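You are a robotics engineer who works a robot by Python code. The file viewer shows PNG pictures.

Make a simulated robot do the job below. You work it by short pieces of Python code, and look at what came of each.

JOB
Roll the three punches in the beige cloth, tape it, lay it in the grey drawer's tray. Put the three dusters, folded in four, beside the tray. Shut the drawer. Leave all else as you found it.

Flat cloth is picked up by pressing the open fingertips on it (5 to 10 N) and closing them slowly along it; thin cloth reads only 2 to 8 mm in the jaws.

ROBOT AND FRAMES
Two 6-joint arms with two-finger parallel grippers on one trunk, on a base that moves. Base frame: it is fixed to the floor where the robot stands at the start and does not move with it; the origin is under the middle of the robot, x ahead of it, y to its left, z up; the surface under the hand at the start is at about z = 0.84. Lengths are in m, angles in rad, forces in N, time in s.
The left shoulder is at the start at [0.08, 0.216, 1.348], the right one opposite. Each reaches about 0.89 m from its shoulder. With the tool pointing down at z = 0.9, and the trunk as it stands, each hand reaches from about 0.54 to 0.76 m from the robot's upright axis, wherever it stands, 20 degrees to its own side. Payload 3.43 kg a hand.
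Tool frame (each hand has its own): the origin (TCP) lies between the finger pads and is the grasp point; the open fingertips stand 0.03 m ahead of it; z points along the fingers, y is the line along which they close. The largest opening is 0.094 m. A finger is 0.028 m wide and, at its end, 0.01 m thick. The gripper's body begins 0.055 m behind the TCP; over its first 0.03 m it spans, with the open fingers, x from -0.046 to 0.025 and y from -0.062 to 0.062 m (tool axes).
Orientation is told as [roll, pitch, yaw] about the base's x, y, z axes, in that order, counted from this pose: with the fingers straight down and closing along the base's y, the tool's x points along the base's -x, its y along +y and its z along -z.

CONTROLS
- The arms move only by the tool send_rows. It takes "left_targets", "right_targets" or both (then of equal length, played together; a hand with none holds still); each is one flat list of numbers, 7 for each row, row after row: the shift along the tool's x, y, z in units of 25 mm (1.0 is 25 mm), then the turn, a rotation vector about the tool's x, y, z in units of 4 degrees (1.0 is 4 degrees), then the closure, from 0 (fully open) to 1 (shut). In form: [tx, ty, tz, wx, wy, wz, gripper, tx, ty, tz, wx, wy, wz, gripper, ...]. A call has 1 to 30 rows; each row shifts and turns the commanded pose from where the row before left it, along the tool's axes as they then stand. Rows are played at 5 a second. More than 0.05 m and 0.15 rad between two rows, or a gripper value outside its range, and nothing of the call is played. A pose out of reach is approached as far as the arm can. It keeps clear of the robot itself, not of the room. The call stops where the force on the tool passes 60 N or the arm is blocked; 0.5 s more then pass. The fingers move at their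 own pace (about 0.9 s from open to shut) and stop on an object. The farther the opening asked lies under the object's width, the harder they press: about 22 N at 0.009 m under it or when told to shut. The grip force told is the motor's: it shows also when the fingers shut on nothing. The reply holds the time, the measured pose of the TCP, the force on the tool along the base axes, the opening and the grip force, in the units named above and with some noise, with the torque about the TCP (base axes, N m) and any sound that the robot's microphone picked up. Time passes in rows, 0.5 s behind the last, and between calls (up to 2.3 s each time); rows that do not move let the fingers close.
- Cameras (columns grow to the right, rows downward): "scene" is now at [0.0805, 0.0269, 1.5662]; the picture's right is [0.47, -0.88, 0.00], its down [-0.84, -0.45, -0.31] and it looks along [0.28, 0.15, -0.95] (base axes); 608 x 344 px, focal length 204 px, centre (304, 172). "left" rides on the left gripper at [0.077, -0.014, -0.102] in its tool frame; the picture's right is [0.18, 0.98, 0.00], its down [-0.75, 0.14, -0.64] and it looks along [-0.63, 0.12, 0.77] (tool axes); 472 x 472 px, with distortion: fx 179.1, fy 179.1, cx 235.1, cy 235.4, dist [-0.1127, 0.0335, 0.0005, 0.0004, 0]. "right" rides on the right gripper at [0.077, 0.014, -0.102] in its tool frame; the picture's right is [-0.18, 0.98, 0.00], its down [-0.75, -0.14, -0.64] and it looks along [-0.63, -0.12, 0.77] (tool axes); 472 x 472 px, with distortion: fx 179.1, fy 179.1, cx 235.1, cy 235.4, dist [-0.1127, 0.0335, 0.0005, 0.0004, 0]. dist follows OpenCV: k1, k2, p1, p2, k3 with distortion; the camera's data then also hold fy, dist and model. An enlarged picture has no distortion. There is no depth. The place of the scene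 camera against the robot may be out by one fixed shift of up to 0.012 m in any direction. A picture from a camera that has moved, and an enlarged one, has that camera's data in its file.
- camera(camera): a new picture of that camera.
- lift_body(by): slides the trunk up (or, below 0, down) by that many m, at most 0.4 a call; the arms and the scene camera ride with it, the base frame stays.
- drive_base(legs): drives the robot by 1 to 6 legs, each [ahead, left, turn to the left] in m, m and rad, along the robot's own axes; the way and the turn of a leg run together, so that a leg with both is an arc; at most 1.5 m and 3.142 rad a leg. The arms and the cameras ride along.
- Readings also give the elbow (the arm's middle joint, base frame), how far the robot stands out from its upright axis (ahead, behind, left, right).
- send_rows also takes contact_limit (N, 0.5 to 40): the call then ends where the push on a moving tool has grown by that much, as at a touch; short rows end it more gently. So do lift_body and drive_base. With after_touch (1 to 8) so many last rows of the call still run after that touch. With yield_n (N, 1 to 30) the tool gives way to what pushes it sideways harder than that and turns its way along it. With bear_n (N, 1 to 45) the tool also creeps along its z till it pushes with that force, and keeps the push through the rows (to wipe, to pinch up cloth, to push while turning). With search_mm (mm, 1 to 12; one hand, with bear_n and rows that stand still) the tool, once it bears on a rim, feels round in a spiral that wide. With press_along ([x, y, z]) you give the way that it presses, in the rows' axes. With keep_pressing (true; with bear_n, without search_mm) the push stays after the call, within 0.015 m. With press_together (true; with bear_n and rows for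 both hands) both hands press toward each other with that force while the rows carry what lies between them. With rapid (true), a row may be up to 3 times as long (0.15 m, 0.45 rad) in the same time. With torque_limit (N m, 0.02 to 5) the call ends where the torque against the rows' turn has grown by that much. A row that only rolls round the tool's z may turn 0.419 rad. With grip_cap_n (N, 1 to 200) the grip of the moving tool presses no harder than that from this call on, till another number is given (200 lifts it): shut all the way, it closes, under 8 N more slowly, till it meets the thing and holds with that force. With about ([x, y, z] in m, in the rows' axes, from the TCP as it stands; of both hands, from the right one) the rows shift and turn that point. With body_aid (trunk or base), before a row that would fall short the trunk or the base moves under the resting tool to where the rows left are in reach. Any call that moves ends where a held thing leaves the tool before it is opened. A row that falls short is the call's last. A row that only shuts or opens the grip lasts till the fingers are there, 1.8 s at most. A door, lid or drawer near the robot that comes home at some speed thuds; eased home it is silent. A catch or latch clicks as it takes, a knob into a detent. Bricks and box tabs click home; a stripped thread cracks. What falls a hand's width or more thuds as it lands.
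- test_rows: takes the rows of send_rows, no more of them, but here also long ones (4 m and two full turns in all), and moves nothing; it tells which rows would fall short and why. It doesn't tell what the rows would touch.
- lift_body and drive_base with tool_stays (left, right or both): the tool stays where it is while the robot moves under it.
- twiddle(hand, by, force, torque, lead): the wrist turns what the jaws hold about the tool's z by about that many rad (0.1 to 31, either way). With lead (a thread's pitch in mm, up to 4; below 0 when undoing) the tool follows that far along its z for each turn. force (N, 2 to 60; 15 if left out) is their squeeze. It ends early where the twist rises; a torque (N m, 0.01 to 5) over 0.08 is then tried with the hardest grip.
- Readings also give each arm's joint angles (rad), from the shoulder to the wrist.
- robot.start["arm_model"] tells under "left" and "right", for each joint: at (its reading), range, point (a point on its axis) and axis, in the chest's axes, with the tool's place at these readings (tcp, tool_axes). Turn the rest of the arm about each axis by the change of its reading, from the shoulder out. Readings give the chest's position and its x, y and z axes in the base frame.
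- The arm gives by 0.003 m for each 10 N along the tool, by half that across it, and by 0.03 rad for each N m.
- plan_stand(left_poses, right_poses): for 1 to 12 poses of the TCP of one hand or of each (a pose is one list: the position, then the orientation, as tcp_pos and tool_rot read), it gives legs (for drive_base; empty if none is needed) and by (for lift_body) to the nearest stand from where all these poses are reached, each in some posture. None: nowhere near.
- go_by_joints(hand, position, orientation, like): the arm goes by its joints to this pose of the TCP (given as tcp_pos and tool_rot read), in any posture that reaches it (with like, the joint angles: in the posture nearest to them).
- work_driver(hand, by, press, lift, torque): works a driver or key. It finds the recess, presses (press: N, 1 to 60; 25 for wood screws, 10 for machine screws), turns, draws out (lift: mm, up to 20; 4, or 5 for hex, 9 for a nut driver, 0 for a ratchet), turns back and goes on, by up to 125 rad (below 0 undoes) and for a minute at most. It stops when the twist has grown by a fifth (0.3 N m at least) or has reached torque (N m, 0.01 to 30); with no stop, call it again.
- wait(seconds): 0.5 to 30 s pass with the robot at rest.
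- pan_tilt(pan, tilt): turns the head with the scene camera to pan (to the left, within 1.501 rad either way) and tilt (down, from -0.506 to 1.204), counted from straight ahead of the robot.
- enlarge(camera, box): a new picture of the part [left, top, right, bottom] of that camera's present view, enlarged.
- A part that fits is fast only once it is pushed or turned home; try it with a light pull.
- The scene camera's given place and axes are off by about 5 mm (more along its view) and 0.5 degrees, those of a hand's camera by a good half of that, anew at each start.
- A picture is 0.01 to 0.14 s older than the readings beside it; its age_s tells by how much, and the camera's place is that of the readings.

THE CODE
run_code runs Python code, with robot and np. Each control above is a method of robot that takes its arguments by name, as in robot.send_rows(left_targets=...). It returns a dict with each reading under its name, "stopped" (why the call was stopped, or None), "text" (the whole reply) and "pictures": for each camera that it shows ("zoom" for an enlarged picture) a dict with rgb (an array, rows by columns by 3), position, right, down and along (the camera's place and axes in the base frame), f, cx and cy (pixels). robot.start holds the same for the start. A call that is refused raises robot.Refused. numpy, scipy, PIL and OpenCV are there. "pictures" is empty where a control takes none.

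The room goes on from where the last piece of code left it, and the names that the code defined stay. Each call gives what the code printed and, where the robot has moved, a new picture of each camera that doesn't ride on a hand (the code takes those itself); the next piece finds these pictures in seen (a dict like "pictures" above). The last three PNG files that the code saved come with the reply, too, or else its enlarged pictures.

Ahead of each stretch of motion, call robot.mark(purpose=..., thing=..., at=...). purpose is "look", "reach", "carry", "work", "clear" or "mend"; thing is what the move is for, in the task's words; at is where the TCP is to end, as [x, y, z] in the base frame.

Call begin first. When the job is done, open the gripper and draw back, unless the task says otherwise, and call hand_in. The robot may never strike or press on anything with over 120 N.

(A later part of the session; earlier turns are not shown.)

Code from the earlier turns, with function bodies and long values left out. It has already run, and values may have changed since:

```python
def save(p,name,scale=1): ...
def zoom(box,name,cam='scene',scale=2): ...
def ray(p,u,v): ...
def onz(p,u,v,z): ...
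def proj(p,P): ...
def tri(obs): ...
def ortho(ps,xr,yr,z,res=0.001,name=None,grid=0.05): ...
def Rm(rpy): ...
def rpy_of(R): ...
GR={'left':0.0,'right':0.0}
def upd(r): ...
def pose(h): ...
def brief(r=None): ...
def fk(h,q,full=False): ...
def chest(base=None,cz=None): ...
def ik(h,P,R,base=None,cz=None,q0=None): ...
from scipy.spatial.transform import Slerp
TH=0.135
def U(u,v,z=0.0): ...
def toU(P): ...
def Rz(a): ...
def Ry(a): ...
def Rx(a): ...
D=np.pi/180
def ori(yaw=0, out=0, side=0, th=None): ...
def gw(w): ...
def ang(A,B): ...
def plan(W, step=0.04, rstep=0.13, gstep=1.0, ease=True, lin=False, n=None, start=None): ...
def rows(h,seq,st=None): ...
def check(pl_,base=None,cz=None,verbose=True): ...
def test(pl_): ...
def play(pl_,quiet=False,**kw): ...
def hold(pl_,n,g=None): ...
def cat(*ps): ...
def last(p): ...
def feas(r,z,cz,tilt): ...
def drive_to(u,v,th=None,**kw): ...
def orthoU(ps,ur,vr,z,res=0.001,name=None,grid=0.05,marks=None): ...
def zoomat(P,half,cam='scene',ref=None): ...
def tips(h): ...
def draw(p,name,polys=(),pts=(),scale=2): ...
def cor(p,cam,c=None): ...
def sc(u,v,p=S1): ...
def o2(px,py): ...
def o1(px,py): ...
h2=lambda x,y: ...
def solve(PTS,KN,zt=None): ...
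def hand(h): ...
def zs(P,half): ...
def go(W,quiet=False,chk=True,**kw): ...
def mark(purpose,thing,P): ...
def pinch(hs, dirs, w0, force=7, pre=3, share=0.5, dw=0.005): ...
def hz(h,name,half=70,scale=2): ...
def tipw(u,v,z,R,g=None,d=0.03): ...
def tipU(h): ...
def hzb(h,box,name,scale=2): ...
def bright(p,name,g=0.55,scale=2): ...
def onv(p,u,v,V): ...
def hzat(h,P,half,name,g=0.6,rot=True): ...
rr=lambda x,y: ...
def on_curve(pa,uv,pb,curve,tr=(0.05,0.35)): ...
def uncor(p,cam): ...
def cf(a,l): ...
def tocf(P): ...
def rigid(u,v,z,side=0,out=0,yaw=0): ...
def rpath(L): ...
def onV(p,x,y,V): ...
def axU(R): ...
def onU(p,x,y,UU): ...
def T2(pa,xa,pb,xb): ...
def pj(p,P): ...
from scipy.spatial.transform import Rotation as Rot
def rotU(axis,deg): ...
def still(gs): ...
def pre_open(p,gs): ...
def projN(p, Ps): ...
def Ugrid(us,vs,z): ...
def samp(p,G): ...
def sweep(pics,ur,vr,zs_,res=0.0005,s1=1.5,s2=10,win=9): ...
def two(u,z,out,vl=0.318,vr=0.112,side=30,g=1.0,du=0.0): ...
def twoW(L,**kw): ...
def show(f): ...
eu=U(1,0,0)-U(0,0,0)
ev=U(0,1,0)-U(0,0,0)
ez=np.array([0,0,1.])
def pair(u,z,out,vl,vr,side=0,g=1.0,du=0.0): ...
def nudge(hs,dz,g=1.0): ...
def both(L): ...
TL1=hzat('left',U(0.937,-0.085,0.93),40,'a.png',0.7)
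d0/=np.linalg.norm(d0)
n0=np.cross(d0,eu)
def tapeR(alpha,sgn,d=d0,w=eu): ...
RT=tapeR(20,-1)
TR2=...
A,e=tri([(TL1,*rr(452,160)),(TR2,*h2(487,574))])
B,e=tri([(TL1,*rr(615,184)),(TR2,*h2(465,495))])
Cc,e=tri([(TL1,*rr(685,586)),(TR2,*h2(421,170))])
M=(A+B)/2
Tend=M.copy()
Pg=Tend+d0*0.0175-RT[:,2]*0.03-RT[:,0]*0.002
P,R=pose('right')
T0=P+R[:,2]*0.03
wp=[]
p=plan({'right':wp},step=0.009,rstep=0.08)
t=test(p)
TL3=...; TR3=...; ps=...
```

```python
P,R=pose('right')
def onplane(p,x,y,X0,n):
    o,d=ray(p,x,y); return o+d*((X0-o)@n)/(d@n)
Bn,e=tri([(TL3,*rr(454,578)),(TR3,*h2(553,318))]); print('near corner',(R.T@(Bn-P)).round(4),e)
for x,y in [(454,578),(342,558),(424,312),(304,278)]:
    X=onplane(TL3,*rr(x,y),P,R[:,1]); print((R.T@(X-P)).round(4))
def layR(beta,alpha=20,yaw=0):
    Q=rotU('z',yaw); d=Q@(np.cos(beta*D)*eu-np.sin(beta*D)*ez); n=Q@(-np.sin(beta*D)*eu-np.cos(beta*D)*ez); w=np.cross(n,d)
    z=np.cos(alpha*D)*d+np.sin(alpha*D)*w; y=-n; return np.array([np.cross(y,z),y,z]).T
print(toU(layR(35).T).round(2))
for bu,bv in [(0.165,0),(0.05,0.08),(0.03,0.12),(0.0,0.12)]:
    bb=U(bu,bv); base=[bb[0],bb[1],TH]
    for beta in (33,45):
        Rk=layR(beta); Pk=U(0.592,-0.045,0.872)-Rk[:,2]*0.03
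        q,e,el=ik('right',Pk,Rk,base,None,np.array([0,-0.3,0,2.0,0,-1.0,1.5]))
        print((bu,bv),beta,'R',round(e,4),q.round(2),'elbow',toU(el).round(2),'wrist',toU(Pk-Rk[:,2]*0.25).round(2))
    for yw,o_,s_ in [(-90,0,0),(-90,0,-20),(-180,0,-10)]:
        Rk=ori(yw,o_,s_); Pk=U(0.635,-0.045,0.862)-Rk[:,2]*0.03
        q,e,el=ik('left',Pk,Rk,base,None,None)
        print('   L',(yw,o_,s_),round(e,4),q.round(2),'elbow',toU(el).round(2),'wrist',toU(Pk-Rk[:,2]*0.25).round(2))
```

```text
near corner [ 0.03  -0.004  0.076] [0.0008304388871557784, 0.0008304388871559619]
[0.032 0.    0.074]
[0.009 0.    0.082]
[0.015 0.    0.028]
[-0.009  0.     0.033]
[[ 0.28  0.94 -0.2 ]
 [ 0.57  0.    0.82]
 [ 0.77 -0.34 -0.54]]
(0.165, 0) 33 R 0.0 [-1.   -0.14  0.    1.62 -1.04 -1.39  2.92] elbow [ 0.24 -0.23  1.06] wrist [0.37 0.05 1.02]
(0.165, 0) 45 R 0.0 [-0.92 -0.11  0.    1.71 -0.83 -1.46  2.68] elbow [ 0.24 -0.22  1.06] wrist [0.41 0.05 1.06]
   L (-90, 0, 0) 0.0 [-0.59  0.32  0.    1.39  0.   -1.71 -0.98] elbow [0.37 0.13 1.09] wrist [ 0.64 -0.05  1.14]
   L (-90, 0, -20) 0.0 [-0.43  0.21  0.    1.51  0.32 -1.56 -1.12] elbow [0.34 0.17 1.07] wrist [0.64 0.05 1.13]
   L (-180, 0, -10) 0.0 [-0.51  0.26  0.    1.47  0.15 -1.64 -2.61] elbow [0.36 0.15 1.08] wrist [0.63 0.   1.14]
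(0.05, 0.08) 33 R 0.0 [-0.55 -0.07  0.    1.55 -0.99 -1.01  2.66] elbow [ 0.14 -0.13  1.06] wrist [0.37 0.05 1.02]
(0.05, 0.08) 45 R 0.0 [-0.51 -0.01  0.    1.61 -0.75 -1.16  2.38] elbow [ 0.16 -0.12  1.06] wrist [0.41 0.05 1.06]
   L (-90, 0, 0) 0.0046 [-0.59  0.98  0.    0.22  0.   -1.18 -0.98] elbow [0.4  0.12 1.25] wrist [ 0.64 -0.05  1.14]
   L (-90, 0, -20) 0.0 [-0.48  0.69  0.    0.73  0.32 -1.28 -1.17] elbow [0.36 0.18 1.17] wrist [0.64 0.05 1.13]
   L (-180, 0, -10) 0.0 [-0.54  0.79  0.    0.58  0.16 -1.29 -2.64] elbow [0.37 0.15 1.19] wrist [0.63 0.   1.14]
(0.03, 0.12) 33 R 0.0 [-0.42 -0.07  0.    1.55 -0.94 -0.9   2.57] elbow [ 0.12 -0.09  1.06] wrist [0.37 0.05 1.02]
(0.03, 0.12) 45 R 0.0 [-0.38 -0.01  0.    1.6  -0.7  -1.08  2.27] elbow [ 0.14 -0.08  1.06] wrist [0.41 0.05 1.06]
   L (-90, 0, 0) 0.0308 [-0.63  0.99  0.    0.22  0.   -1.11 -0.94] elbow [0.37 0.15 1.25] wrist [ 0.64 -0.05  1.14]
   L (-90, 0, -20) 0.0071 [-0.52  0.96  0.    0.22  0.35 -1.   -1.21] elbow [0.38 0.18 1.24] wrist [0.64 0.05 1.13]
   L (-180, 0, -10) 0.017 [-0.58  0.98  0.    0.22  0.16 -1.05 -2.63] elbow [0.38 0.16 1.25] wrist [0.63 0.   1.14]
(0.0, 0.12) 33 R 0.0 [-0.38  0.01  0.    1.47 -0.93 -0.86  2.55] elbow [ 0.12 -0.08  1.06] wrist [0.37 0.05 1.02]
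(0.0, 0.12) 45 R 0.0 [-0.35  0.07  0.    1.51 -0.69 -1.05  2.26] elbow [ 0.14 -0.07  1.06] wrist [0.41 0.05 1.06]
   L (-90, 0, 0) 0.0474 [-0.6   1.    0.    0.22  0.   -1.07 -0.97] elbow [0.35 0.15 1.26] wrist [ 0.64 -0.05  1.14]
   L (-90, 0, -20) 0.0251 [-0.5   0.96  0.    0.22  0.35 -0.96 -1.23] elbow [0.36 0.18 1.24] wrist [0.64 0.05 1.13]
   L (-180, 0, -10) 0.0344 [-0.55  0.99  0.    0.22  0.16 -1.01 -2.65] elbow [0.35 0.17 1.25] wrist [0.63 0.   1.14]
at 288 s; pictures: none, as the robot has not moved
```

```python
TEX=np.array([0.003,0,0.0305]); TFE=np.array([0.0205,-0.003,0.078])
def tapew(u,v,z,R,g=1.0): return (U(u,v,z)-R@TEX,R,g)
du,dv=0.09,-0.04   # the base will move by (-du,-dv)
Rc=pose('right')[1]; Rl=layR(38)
Rm_=Slerp([0,1],Rot.from_matrix([Rc,Rl]))
RLp=ori(-180,-5,-5)
W={'right':[tapew(0.905,-0.065,1.005,Rm_(0.08).as_matrix()),tapew(0.80,-0.125,0.99,Rm_(0.5).as_matrix()),tapew(0.592+du,-0.045+dv,0.925,Rl)],
   'left':[tipw(0.725,0.065,0.955,ori(-100,0,-18),1.0),tipw(0.745,0.075,0.96,ori(-140,-2,-12),1.0),tipw(0.655+du,0.06+dv,0.94,RLp,1.0)]}
p=plan(W,step=0.04)
check(p); t=test(p)
```

```text
right 15 rows; worst 0.0 qmin [-0.67 -0.07  0.    0.94 -0.86 -1.39  0.26] qmax [-0.15  0.79  0.    1.89  0.16 -1.13  2.49] elbow zmin 1.057
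left 15 rows; worst 0.0 qmin [-0.32  0.4   0.    1.2   0.11 -1.9  -2.79] qmax [-0.16  0.59  0.    1.52  0.33 -1.84 -1.37] elbow zmin 1.101
every row is in reach
at 288 s; pictures: scene
```

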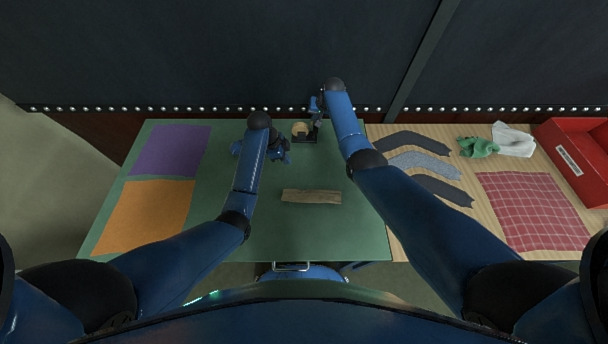

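```python
from scipy.spatial import cKDTree
def boxpts(x,y,z,st=0.008):
    g=[np.linspace(a,b,max(2,int(np.ceil((b-a)/st))+1)) for a,b in (x,y,z)]
    G=np.stack(np.meshgrid(*g,indexing='ij'),-1).reshape(-1,3)
    m=np.zeros(len(G),bool)
    for i,(a,b) in enumerate((x,y,z)): m|=(G[:,i]==g[i][0])|(G[:,i]==g[i][-1])
    return G[m]
def handpts(h,w=0.0):
    s=-1 if h=='left' else 1
    pts=[boxpts((-0.014,0.014),(w/2,w/2+0.01),(0.015,0.03),0.005),boxpts((-0.014,0.014),(-w/2-0.01,-w/2),(0.015,0.03),0.005),
         boxpts((-0.016,0.016),(w/2,w/2+0.018),(-0.055,0.015)),boxpts((-0.016,0.016),(-w/2-0.018,-w/2),(-0.055,0.015)),
         boxpts((-0.025,0.025),(-0.062,0.062),(-0.125,-0.055)),boxpts((-0.046,-0.025),(-0.02,0.02),(-0.125,-0.075)),
         boxpts((0.062,0.10),(s*0.014-0.015,s*0.014+0.015),(-0.13,-0.09)),boxpts((0.03,0.09),(s*0.014-0.007,s*0.014+0.007),(-0.16,-0.125))]
    return np.vstack(pts)
def armsph(h,P,R,base=None,cz=None,q0=None):
    q,e,el=ik(h,P,R,base,cz,q0); c,Rc=chest(base,cz); pts=[Rc@x+c for x in fk(h,q,True)[2]]
    wr=pts[5]; S=[]
    for a,b_,r_ in [(pts[1],pts[3],0.06),(pts[3],wr,0.045),(wr,P-R[:,2]*0.15,0.042)]:
        for t_ in np.linspace(0,1,14): S.append(np.r_[a+(b_-a)*t_,r_])
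    S.append(np.r_[wr,0.05]); S.append(np.r_[pts[3],0.06])
    return np.array(S),q
def cloud(h,P,R,g,base=None,cz=None,q0=None):
    H=handpts(h,(1-g)*0.094)@R.T+P; S,q=armsph(h,P,R,base,cz,q0); return H,S,q
def gap(p,base=None,cz=None):
    o=[]; ql=qr=None
    n=max(len(s) for s in p.values())
    for i in range(n):
        a=p['left'][i] if 'left' in p else (*pose('left'),GR['left']); b_=p['right'][i] if 'right' in p else (*pose('right'),GR['right'])
        HL,SL,ql=cloud('left',*a,base,cz,ql); HR,SR,qr=cloud('right',*b_,base,cz,qr)
        d1=cKDTree(HL).query(HR)[0].min()
        d2=min((cKDTree(HL).query(SR[:,:3])[0]-SR[:,3]).min(),(cKDTree(HR).query(SL[:,:3])[0]-SL[:,3]).min())
        d3=(np.linalg.norm(SL[:,None,:3]-SR[None,:,:3],axis=-1)-SL[:,None,3]-SR[None,:,3]).min()
        o.append((d1,d2,d3,HL[:,2].min(),HR[:,2].min()))
    o=np.array(o); print('gap hand-hand %.3f hand-arm %.3f arm-arm %.3f | lowest L %.3f R %.3f'%tuple(o.min(0)),'rows',o.argmin(0)); return o
o=gap(p)
bb=U(0.075,0.04); base=[bb[0],bb[1],TH]
o2=gap({'right':[tapew(0.596,-0.045,0.874,layR(33))],'left':[tipw(0.636,-0.045,0.862,RLp,1.0)]},base)
```

```text
gap hand-hand 0.064 hand-arm 0.081 arm-arm 0.059 | lowest L 0.938 R 0.915 rows [13 14 14 14 14]
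gap hand-hand 0.018 hand-arm 0.073 arm-arm 0.075 | lowest L 0.860 R 0.862 rows [0 0 0 0 0]
at 288 s; pictures: none, as the robot has not moved
```

```python
mark('carry','tape strip',tapew(0.592,-0.045,0.925,Rl)[0]); play(p,quiet=True)
r=drive_to(0.075,0.04); brief(r)
print(tipU('left'),tipU('right'))
ps=zs(U(0.62,-0.045,0.86),45); bright(ps,'a.png',0.7,1.5)
zl=hzat('left',U(0.62,-0.045,0.87),75,'b.png',0.6); zr=hzat('right',U(0.62,-0.045,0.87),90,'c.png',0.6,rot=False)
```

```text
t=292.8 stop=None base=[0.0672, 0.0514, 0.135] chestz=1.4208
 left: p=[0.6396, 0.1518, 0.9707] rot=[0.091, -0.089, -3.012] F=[-0.6, 0.9, -1.2] w=0.0 g=15.6 q=[-0.323, 0.586, 0.0, 1.206, 0.119, -1.848, -2.789]
 right: p=[0.5648, 0.0406, 0.9447] rot=[0.941, -0.215, -1.716] F=[-1.3, 2.5, -1.8] w=0.0016 g=22.0 q=[-0.674, -0.061, 0.0, 1.765, -0.867, -1.281, 2.489]
[0.652 0.062 0.941] [ 0.587 -0.046  0.927]
at 293 s; pictures: scene, a.png, b.png, c.png
```

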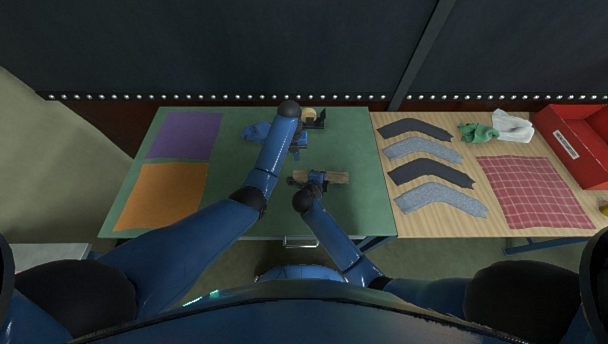

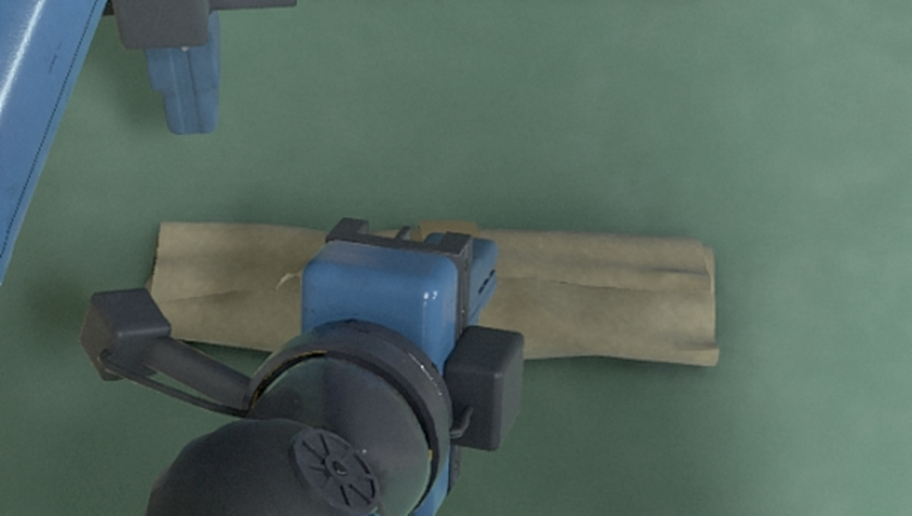

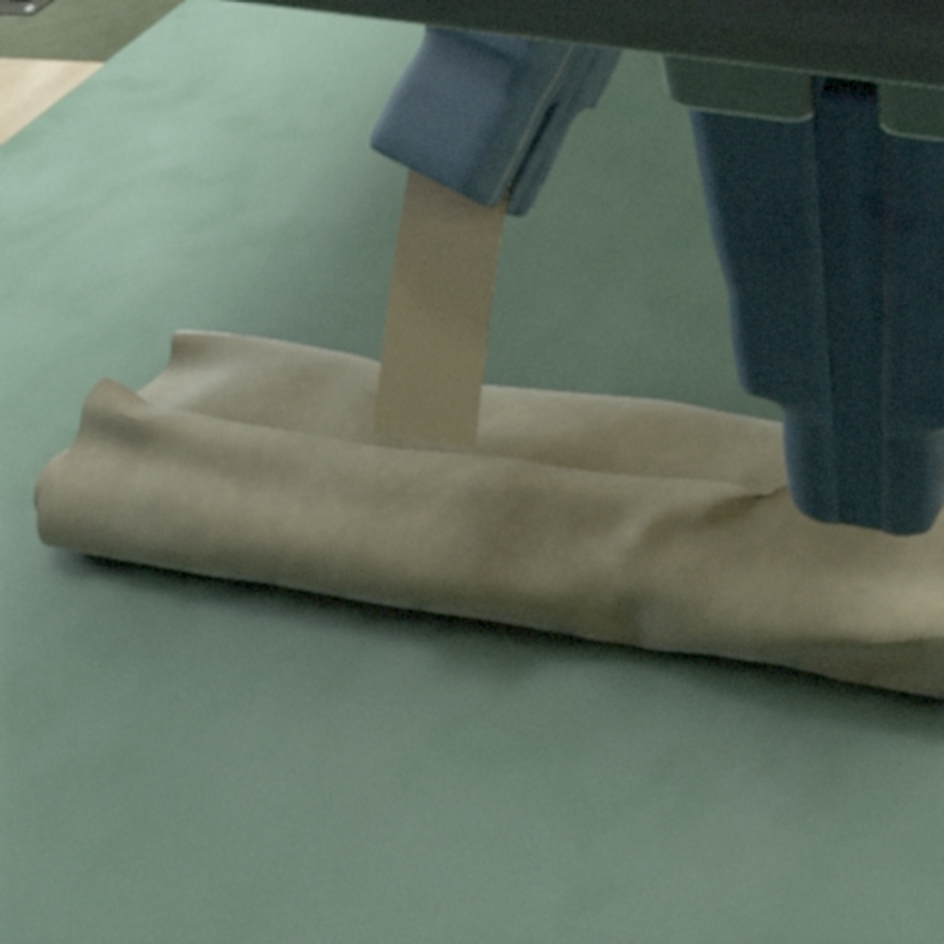

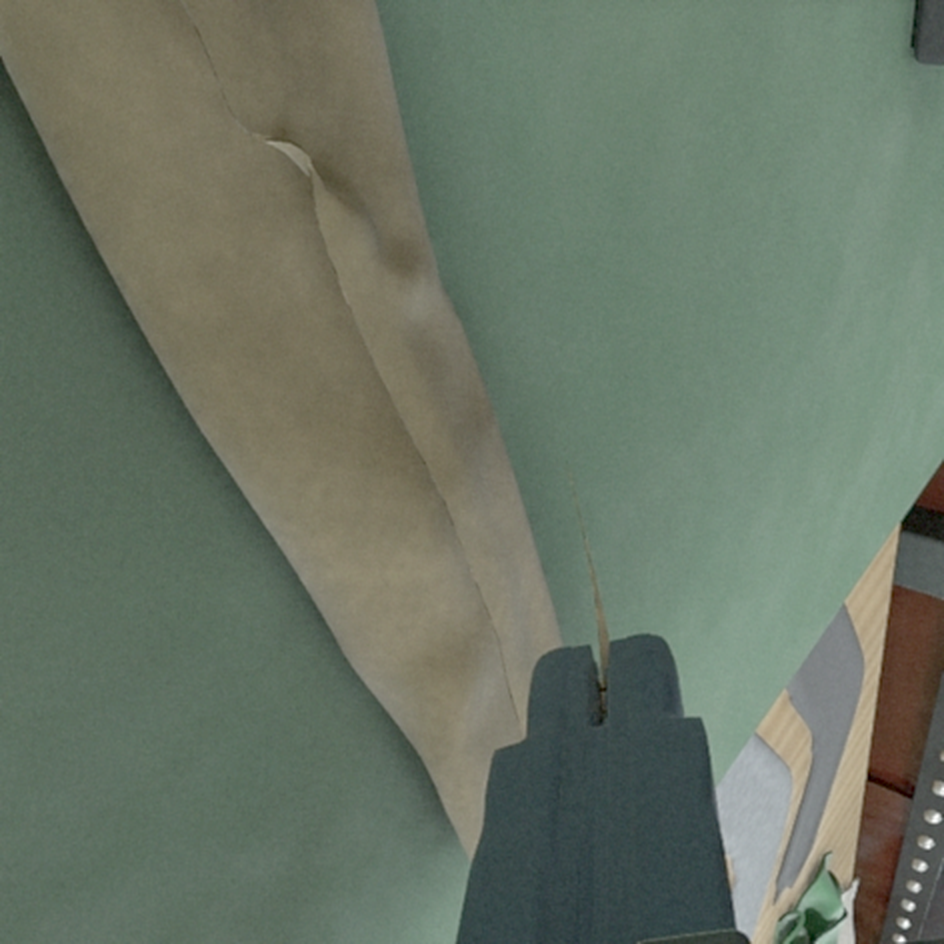

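```python
for z in (0.85,0.855,0.86,0.865,0.87):
    a=np.array([toU(onz(zl,*rr(x,y),z)) for x,y in [(250,420),(330,438),(480,455),(620,476),(700,482)]])
    b_=np.array([toU(onz(zr,*h2(x,y),z)) for x,y in [(345,295),(400,415),(450,520),(495,630),(520,730)]])
    f=lambda A,v:np.interp(v,np.sort(A[:,1]),A[np.argsort(A[:,1]),0]).round(4)
    print(z,[(v,f(a,v),f(b_,v)) for v in(-0.02,-0.045,-0.07)])
for z in (0.845,0.85,0.858):
    print(z,'L far bottom',toU(onz(zl,*rr(430,613),z)).round(3),'L near sil',toU(onz(zl,*rr(500,385),z)).round(3),'R near',toU(onz(zr,*h2(300,580),z)).round(3),'R far',toU(onz(zr,*h2(520,500),z)).round(3))
P,R=pose('right'); print(toU(P+R@TFE),toU(P+R@TEX))
```

```text
0.85 [(-0.02, np.float64(0.6112), np.float64(0.6202)), (-0.045, np.float64(0.6104), np.float64(0.6213)), (-0.07, np.float64(0.61), np.float64(0.6219))]
0.855 [(-0.02, np.float64(0.6144), np.float64(0.6168)), (-0.045, np.float64(0.6135), np.float64(0.618)), (-0.07, np.float64(0.6133), np.float64(0.6183))]
0.86 [(-0.02, np.float64(0.6175), np.float64(0.6134)), (-0.045, np.float64(0.6167), np.float64(0.6147)), (-0.07, np.float64(0.6165), np.float64(0.6147))]
0.865 [(-0.02, np.float64(0.6207), np.float64(0.61)), (-0.045, np.float64(0.6198), np.float64(0.6113)), (-0.07, np.float64(0.6198), np.float64(0.6111))]
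0.87 [(-0.02, np.float64(0.6238), np.float64(0.6067)), (-0.045, np.float64(0.623), np.float64(0.6077)), (-0.07, np.float64(0.6231), np.float64(0.6075))]
0.845 L far bottom [ 0.65  -0.053  0.845] L near sil [ 0.583 -0.068  0.845] R near [ 0.584 -0.044  0.845] R far [ 0.649 -0.074  0.845]
0.85 L far bottom [ 0.653 -0.05   0.85 ] L near sil [ 0.587 -0.065  0.85 ] R near [ 0.582 -0.041  0.85 ] R far [ 0.645 -0.069  0.85 ]
0.858 L far bottom [ 0.656 -0.045  0.858] L near sil [ 0.593 -0.059  0.858] R near [ 0.578 -0.034  0.858] R far [ 0.638 -0.062  0.858]
[ 0.627 -0.043  0.893] [ 0.589 -0.043  0.927]
at 293 s; pictures: none, as the robot has not moved
```

```python
W={'right':[tapew(0.599,-0.045,0.896,layR(34)),tapew(0.598,-0.045,0.886,layR(33)),tapew(0.5935,-0.045,0.8735,layR(33))],
   'left':[tipw(0.650,0.0,0.925,RLp,1.0),tipw(0.645,-0.025,0.91,RLp,1.0),tipw(0.640,-0.041,0.895,RLp,1.0)]}
p=plan(W,step=0.02)
check(p); o=gap(p); t=test(p)
if 'every row' in t['text']:
    mark('carry','tape strip',p['right'][-1][0]); play(p)
    print(tipU('left'),tipU('right'))
    ps=zs(U(0.62,-0.045,0.86),35); bright(ps,'a.png',0.7,1.5)
    zl=hzat('left',U(0.62,-0.045,0.865),65,'b.png',0.6); zr=hzat('right',U(0.62,-0.045,0.865),70,'c.png',0.6,rot=False)
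```

```text
right 7 rows; worst 0.0 qmin [-0.68 -0.06  0.    1.55 -1.01 -1.26  2.51] qmax [-0.67 -0.06  0.    1.74 -0.88 -1.12  2.74] elbow zmin 1.057
left 7 rows; worst 0.0 qmin [-0.5   0.59  0.    0.87  0.12 -1.84 -2.77] qmax [-0.34  0.7   0.    1.19  0.12 -1.6  -2.64] elbow zmin 1.142
gap hand-hand 0.029 hand-arm 0.086 arm-arm 0.060 | lowest L 0.893 R 0.861 rows [6 0 0 6 6]
every row is in reach
t=295.0 stop=None base=[0.0675, 0.0535, 0.134] chestz=1.4207
 left: p=[0.644, 0.048, 0.9235] rot=[0.089, -0.091, -3.012] F=[0.1, 0.8, -0.4] w=0.0 g=16.2 q=[-0.497, 0.703, 0.0, 0.855, 0.122, -1.595, -2.642]
 right: p=[0.5704, 0.0388, 0.8888] rot=[1.018, -0.19, -1.731] F=[-0.3, 3.8, -1.1] w=0.0016 g=21.9 q=[-0.681, -0.061, 0.0, 1.552, -1.004, -1.122, 2.73]
  | left joints allow a turn about the tool's z of: [0.349, -5.585]
  | right joints allow a turn about the tool's z of: [0.175, -5.76]
[ 0.642 -0.042  0.894] [ 0.594 -0.049  0.873]
at 295 s; pictures: scene, a.png, b.png, c.png
```

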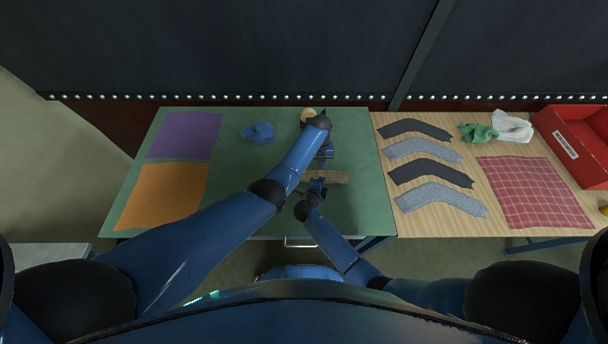

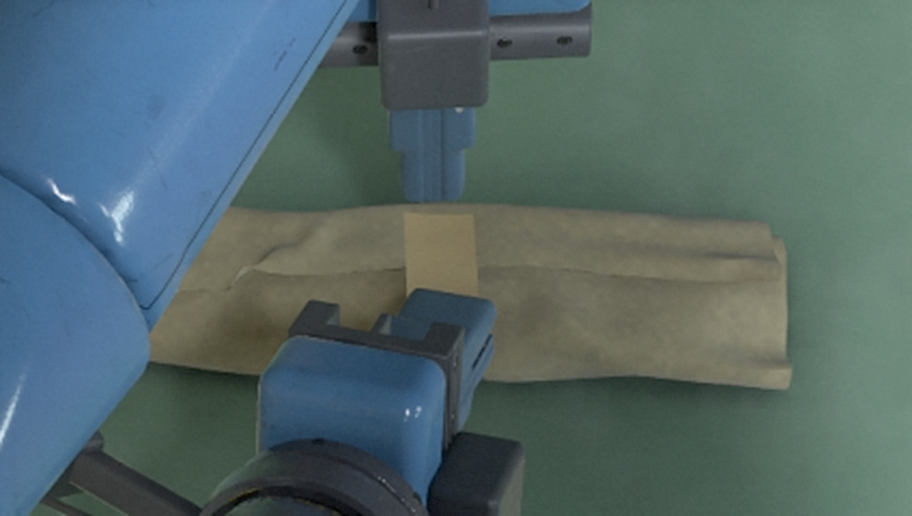

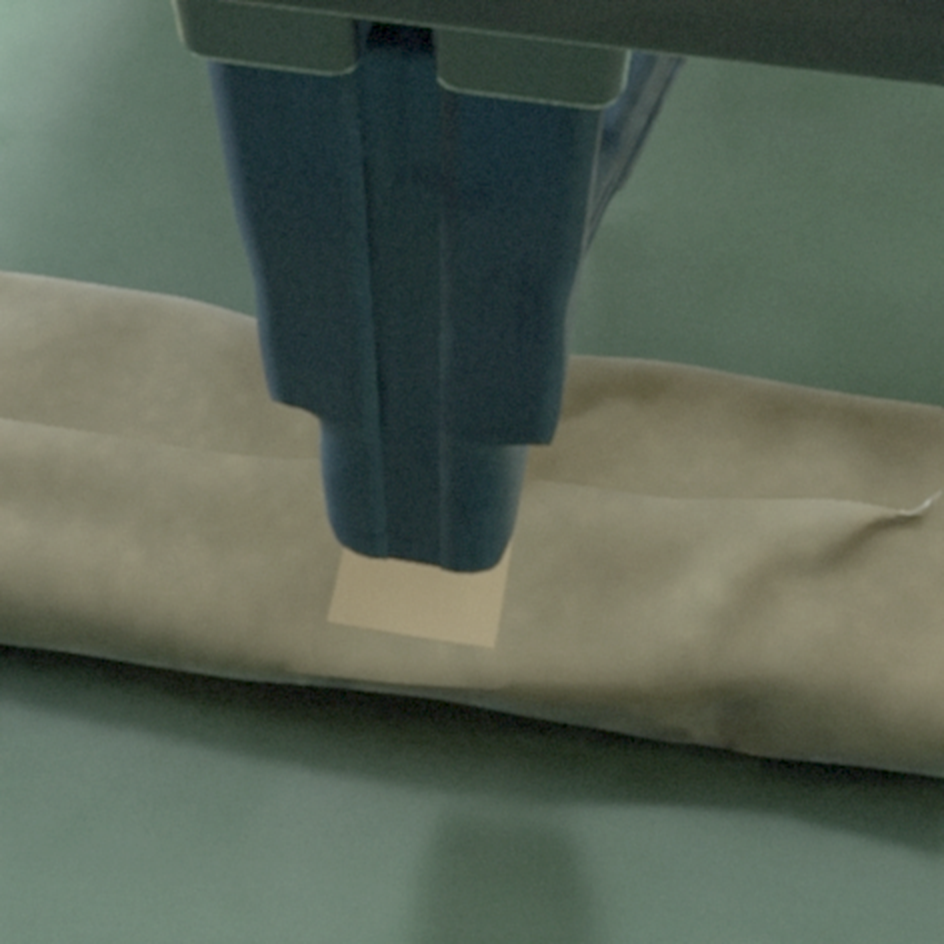

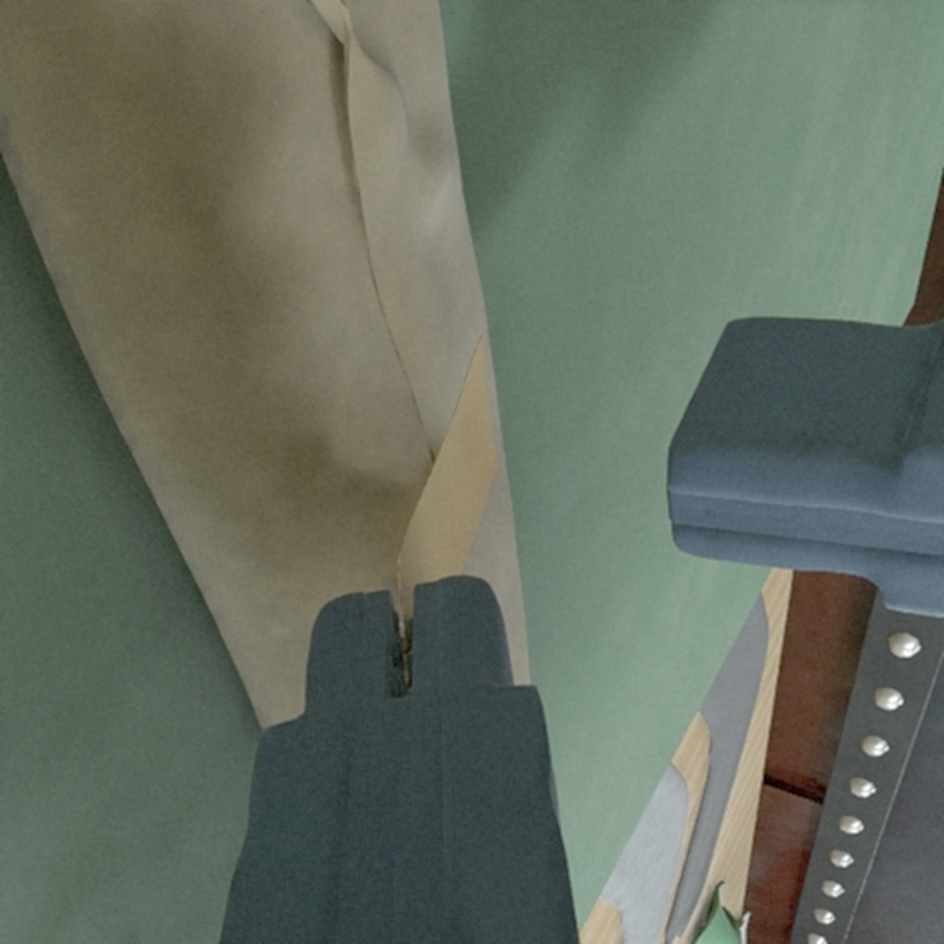

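```python
print(toU(onz(zl,*rr(328,621),0.861)).round(4),toU(onz(zl,*rr(494,647),0.861)).round(4))
RLp2=ori(-180,-3,-1)
p=plan({'left':[tipw(0.633,-0.045,0.876,RLp2,1.0),tipw(0.632,-0.046,0.864,RLp2,1.0)]},step=0.014)
check(p); o=gap(p); t=test(p)
if 'every row' in t['text'] and o[:,0].min()>0.008:
    mark('work','tape strip: press it onto the flap',p['left'][-1][0]); play(p,quiet=True)
    r=play(hold(still({'left':1.0}),4),bear_n=10)
    print(tipU('left'),tipU('right'))
    zl=hzat('left',U(0.62,-0.045,0.865),65,'b.png',0.6); zr=hzat('right',U(0.62,-0.045,0.865),70,'c.png',0.6,rot=False)
```

```text
[ 0.649 -0.057  0.861] [ 0.649 -0.034  0.861]
left 4 rows; worst 0.0 qmin [-0.55  0.7   0.    0.75  0.04 -1.58 -2.63] qmax [-0.52  0.71  0.    0.84  0.1  -1.5  -2.59] elbow zmin 1.167
gap hand-hand 0.013 hand-arm 0.069 arm-arm 0.071 | lowest L 0.863 R 0.861 rows [3 3 3 3 0]
every row is in reach
t=297.5 stop=None base=[0.0676, 0.0535, 0.134] chestz=1.4208
 left: p=[0.6339, 0.0394, 0.8885] rot=[0.017, -0.052, -3.005] F=[-1.9, 2.1, 9.9] w=0.0 g=16.1 q=[-0.548, 0.71, 0.0, 0.735, 0.042, -1.48, -2.597]
 right: p=[0.5713, 0.0387, 0.8876] rot=[1.018, -0.19, -1.731] F=[3.6, 3.3, -3.3] w=0.0016 g=22.4 q=[-0.677, -0.058, 0.0, 1.545, -1.005, -1.117, 2.731]
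  | left joints allow a turn about the tool's z of: [0.349, -5.585]
[ 0.632 -0.047  0.859] [ 0.595 -0.049  0.872]
at 298 s; pictures: scene, b.png, c.png
```

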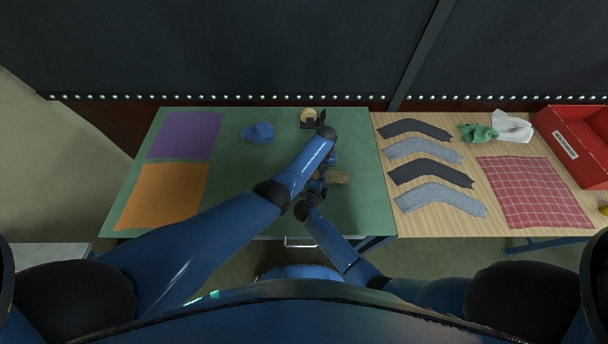

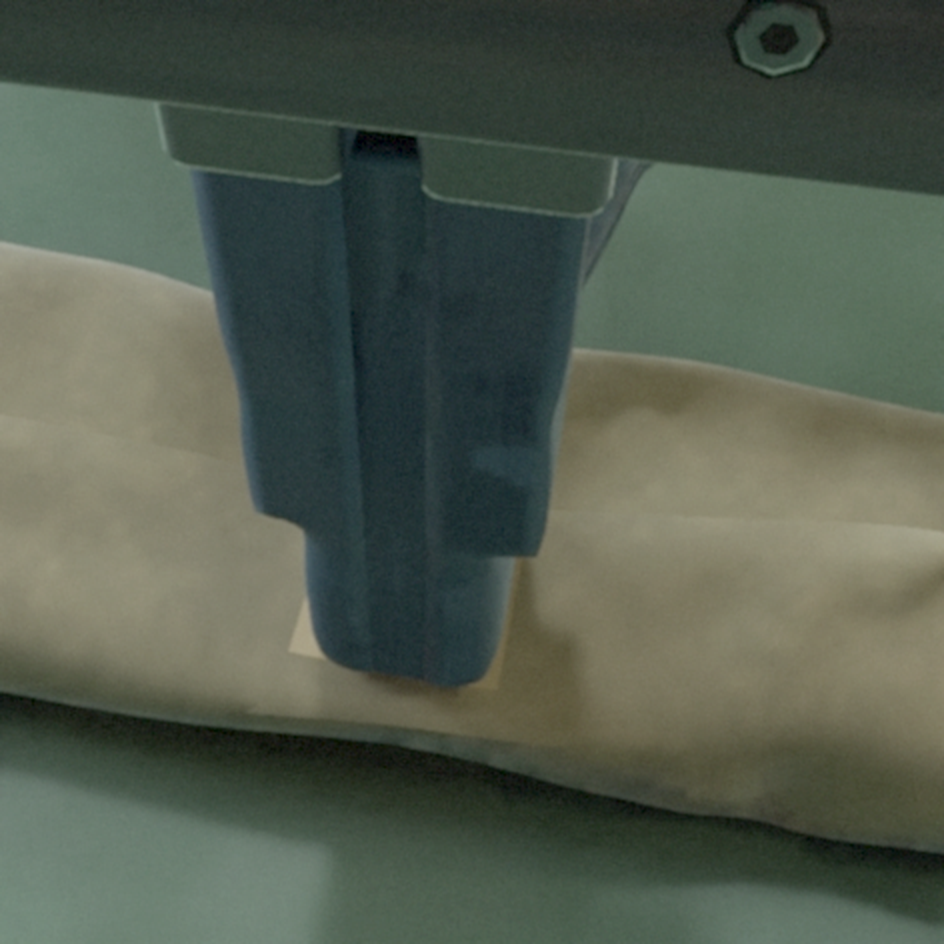

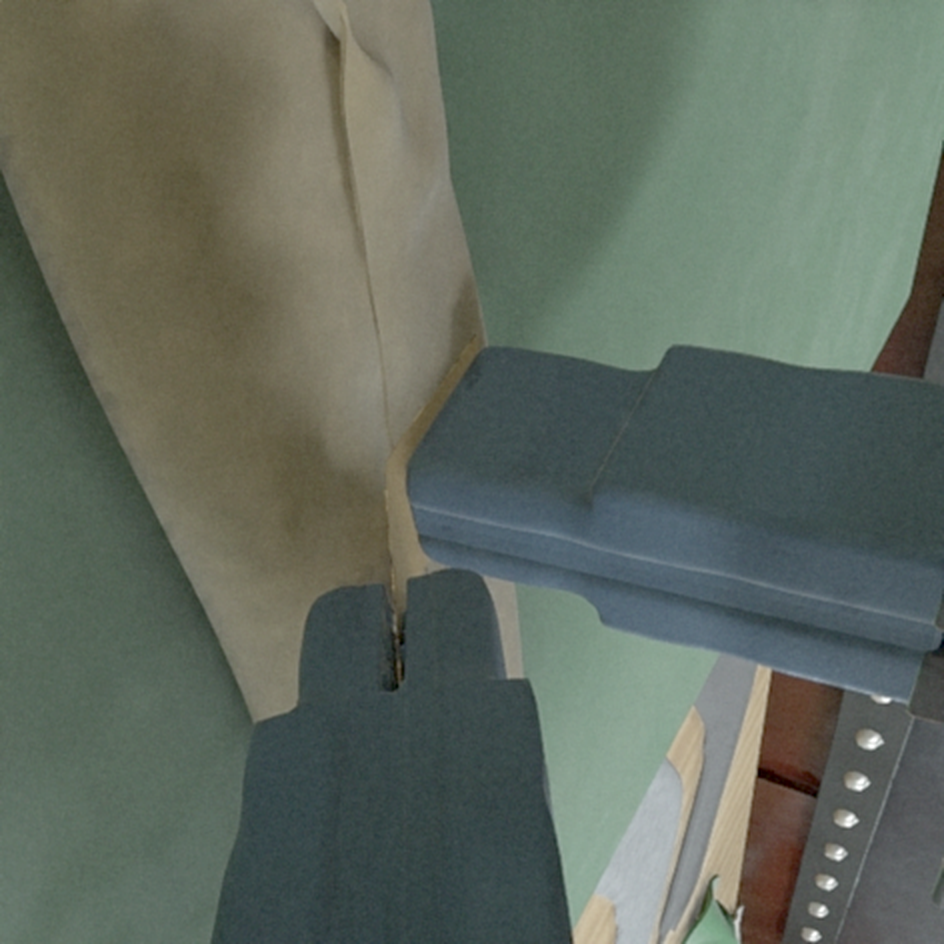

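```python
P,R=pose('right'); dd=R@np.array([np.sin(20*D),0,np.cos(20*D)]); g8=gw(0.012)
p={'right':[(P+R[:,1]*0.003,R,g8)]}
p=cat(p,plan({'right':[(P+R[:,1]*0.003-dd*0.028,R,g8),(P+R[:,1]*0.003-dd*0.045-ev*0.015,R,g8)]},step=0.014,start=last(p)))
p={'right':[(P,R,g8)]+p['right']}
check(p); t=test(p)
if 'every row' in t['text']:
    mark('clear','tape strip: let go',p['right'][-1][0]); play(p)
    print(tipU('left'),tipU('right'))
    zr=hzat('right',U(0.61,-0.045,0.865),70,'c.png',0.6,rot=False)
    ps=zs(U(0.62,-0.045,0.86),35); bright(ps,'a.png',0.7,1.5)
```

```text
right 7 rows; worst 0.0 qmin [-0.72 -0.18  0.    1.55 -1.01 -1.19  2.67] qmax [-0.67 -0.06  0.    1.75 -0.98 -1.11  2.73] elbow zmin 1.057
every row is in reach
t=300.6 stop=None base=[0.0675, 0.0534, 0.134] chestz=1.4208
 left: p=[0.6343, 0.0394, 0.8884] rot=[0.018, -0.047, -3.005] F=[0.6, 2.3, 8.2] w=0.0 g=16.6 q=[-0.548, 0.709, 0.0, 0.735, 0.04, -1.475, -2.597]
 right: p=[0.5358, 0.0189, 0.9163] rot=[1.018, -0.19, -1.731] F=[0.0, 4.9, 0.0] w=0.0116 g=0.1 q=[-0.719, -0.175, 0.0, 1.749, -0.981, -1.199, 2.677]
  | right joints allow a turn about the tool's z of: [0.175, -5.585]
[ 0.632 -0.047  0.858] [ 0.557 -0.064  0.901]
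at 301 s; pictures: scene, c.png, a.png
```

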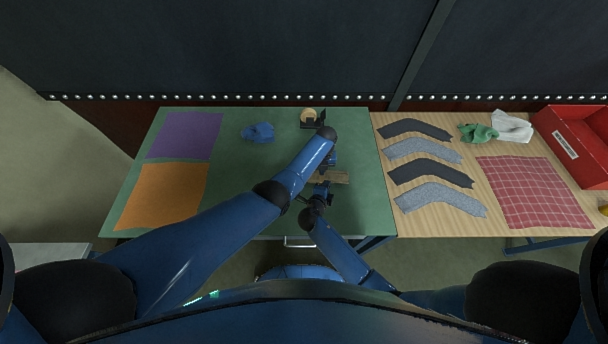

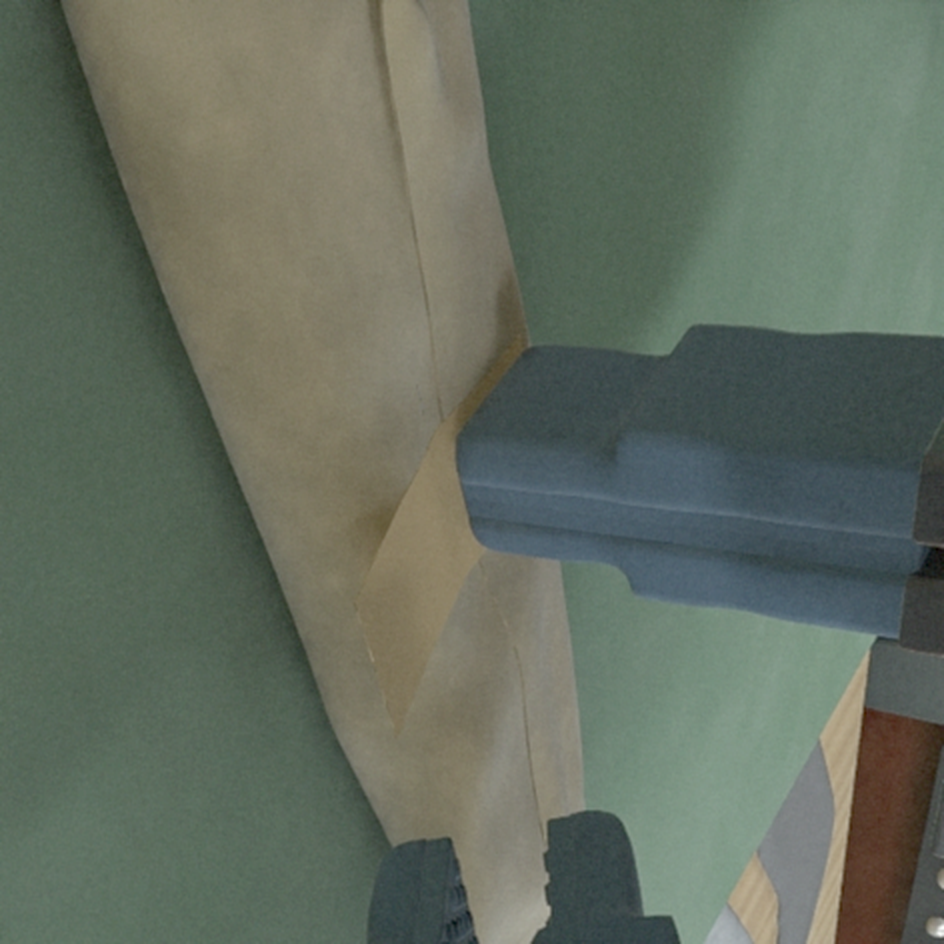

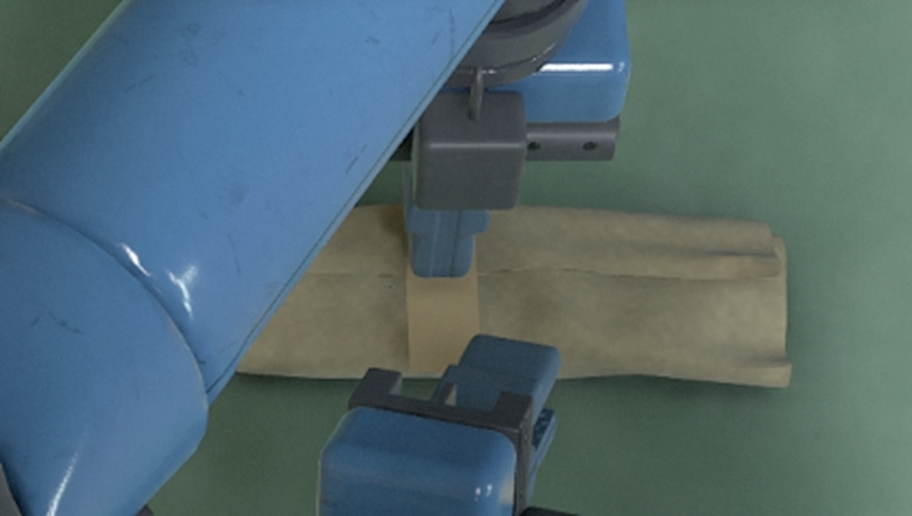

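```python
Rc=pose('right')[1]; gH=gw(0.04)
pr=plan({'right':[tipw(0.555,-0.11,0.94,ori(-55,48,-8),g8),tipw(0.56,-0.17,0.96,ori(10,38,0),gH),tipw(0.565,-0.19,0.95,ori(90,35,0),gH)]},step=0.04,rstep=0.145)
n=len(pr['right'])
RLp3=ori(-180,2,-1)
pl2=plan({'left':[tipw(0.632,-0.047,0.872,RLp2,1.0),tipw(0.62,-0.047,0.882,RLp2,1.0),tipw(0.603,-0.047,0.879,RLp3,1.0),tipw(0.601,-0.047,0.865,RLp3,1.0)]},n=8)
print(n)
Pl,Rl_=pose('left')
p={'right':pr['right'],'left':[(Pl,Rl_,1.0)]*(n-8)+pl2['left']}
check(p); o=gap(p); t=test(p)
if 'every row' in t['text'] and o[:,0].min()>0.008 and o[:,4].min()>0.865:
    mark('work','tape strip: press it onto the turn beneath',p['left'][-1][0]); play(p,quiet=True)
    r=play(hold(still({'left':1.0}),4),bear_n=10)
    print(tipU('left'),tipU('right'))
    zl=hzat('left',U(0.61,-0.045,0.865),65,'b.png',0.6); zr=hzat('right',U(0.61,-0.045,0.865),45,'c.png',0.6)
    ps=zs(U(0.62,-0.045,0.86),35); bright(ps,'a.png',0.7,1.5)
```

```text
24
right 24 rows; worst 0.0 qmin [-0.69 -0.32  0.    1.8  -0.95 -1.35 -1.63] qmax [ 0.07 -0.19  0.    2.19  0.05 -1.02  2.56] elbow zmin 1.058
left 24 rows; worst 0.0 qmin [-0.6   0.53  0.    0.73 -0.01 -1.62 -2.59] qmax [-0.55  0.71  0.    1.11  0.04 -1.47 -2.54] elbow zmin 1.126
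gap hand-hand 0.038 hand-arm 0.060 arm-arm 0.066 | lowest L 0.858 R 0.889 rows [3 2 0 0 0]
every row is in reach
t=307.0 stop=None base=[0.0675, 0.0535, 0.134] chestz=1.4208
 left: p=[0.5996, 0.0349, 0.8883] rot=[0.014, 0.035, -3.014] F=[-1.7, 1.2, 10.2] w=0.0 g=16.0 q=[-0.599, 0.524, 0.0, 1.059, -0.007, -1.548, -2.55]
 right: p=[0.5674, -0.1146, 0.974] rot=[-0.62, -0.002, 1.707] F=[-2.0, 0.4, 1.7] w=0.0404 g=0.2 q=[0.056, -0.194, 0.0, 2.142, 0.037, -1.33, -1.627]
  | left joints allow a turn about the tool's z of: [0.349, -5.411]
[ 0.6   -0.047  0.858] [ 0.564 -0.19   0.95 ]
at 307 s; pictures: scene, b.png, c.png, a.png
```

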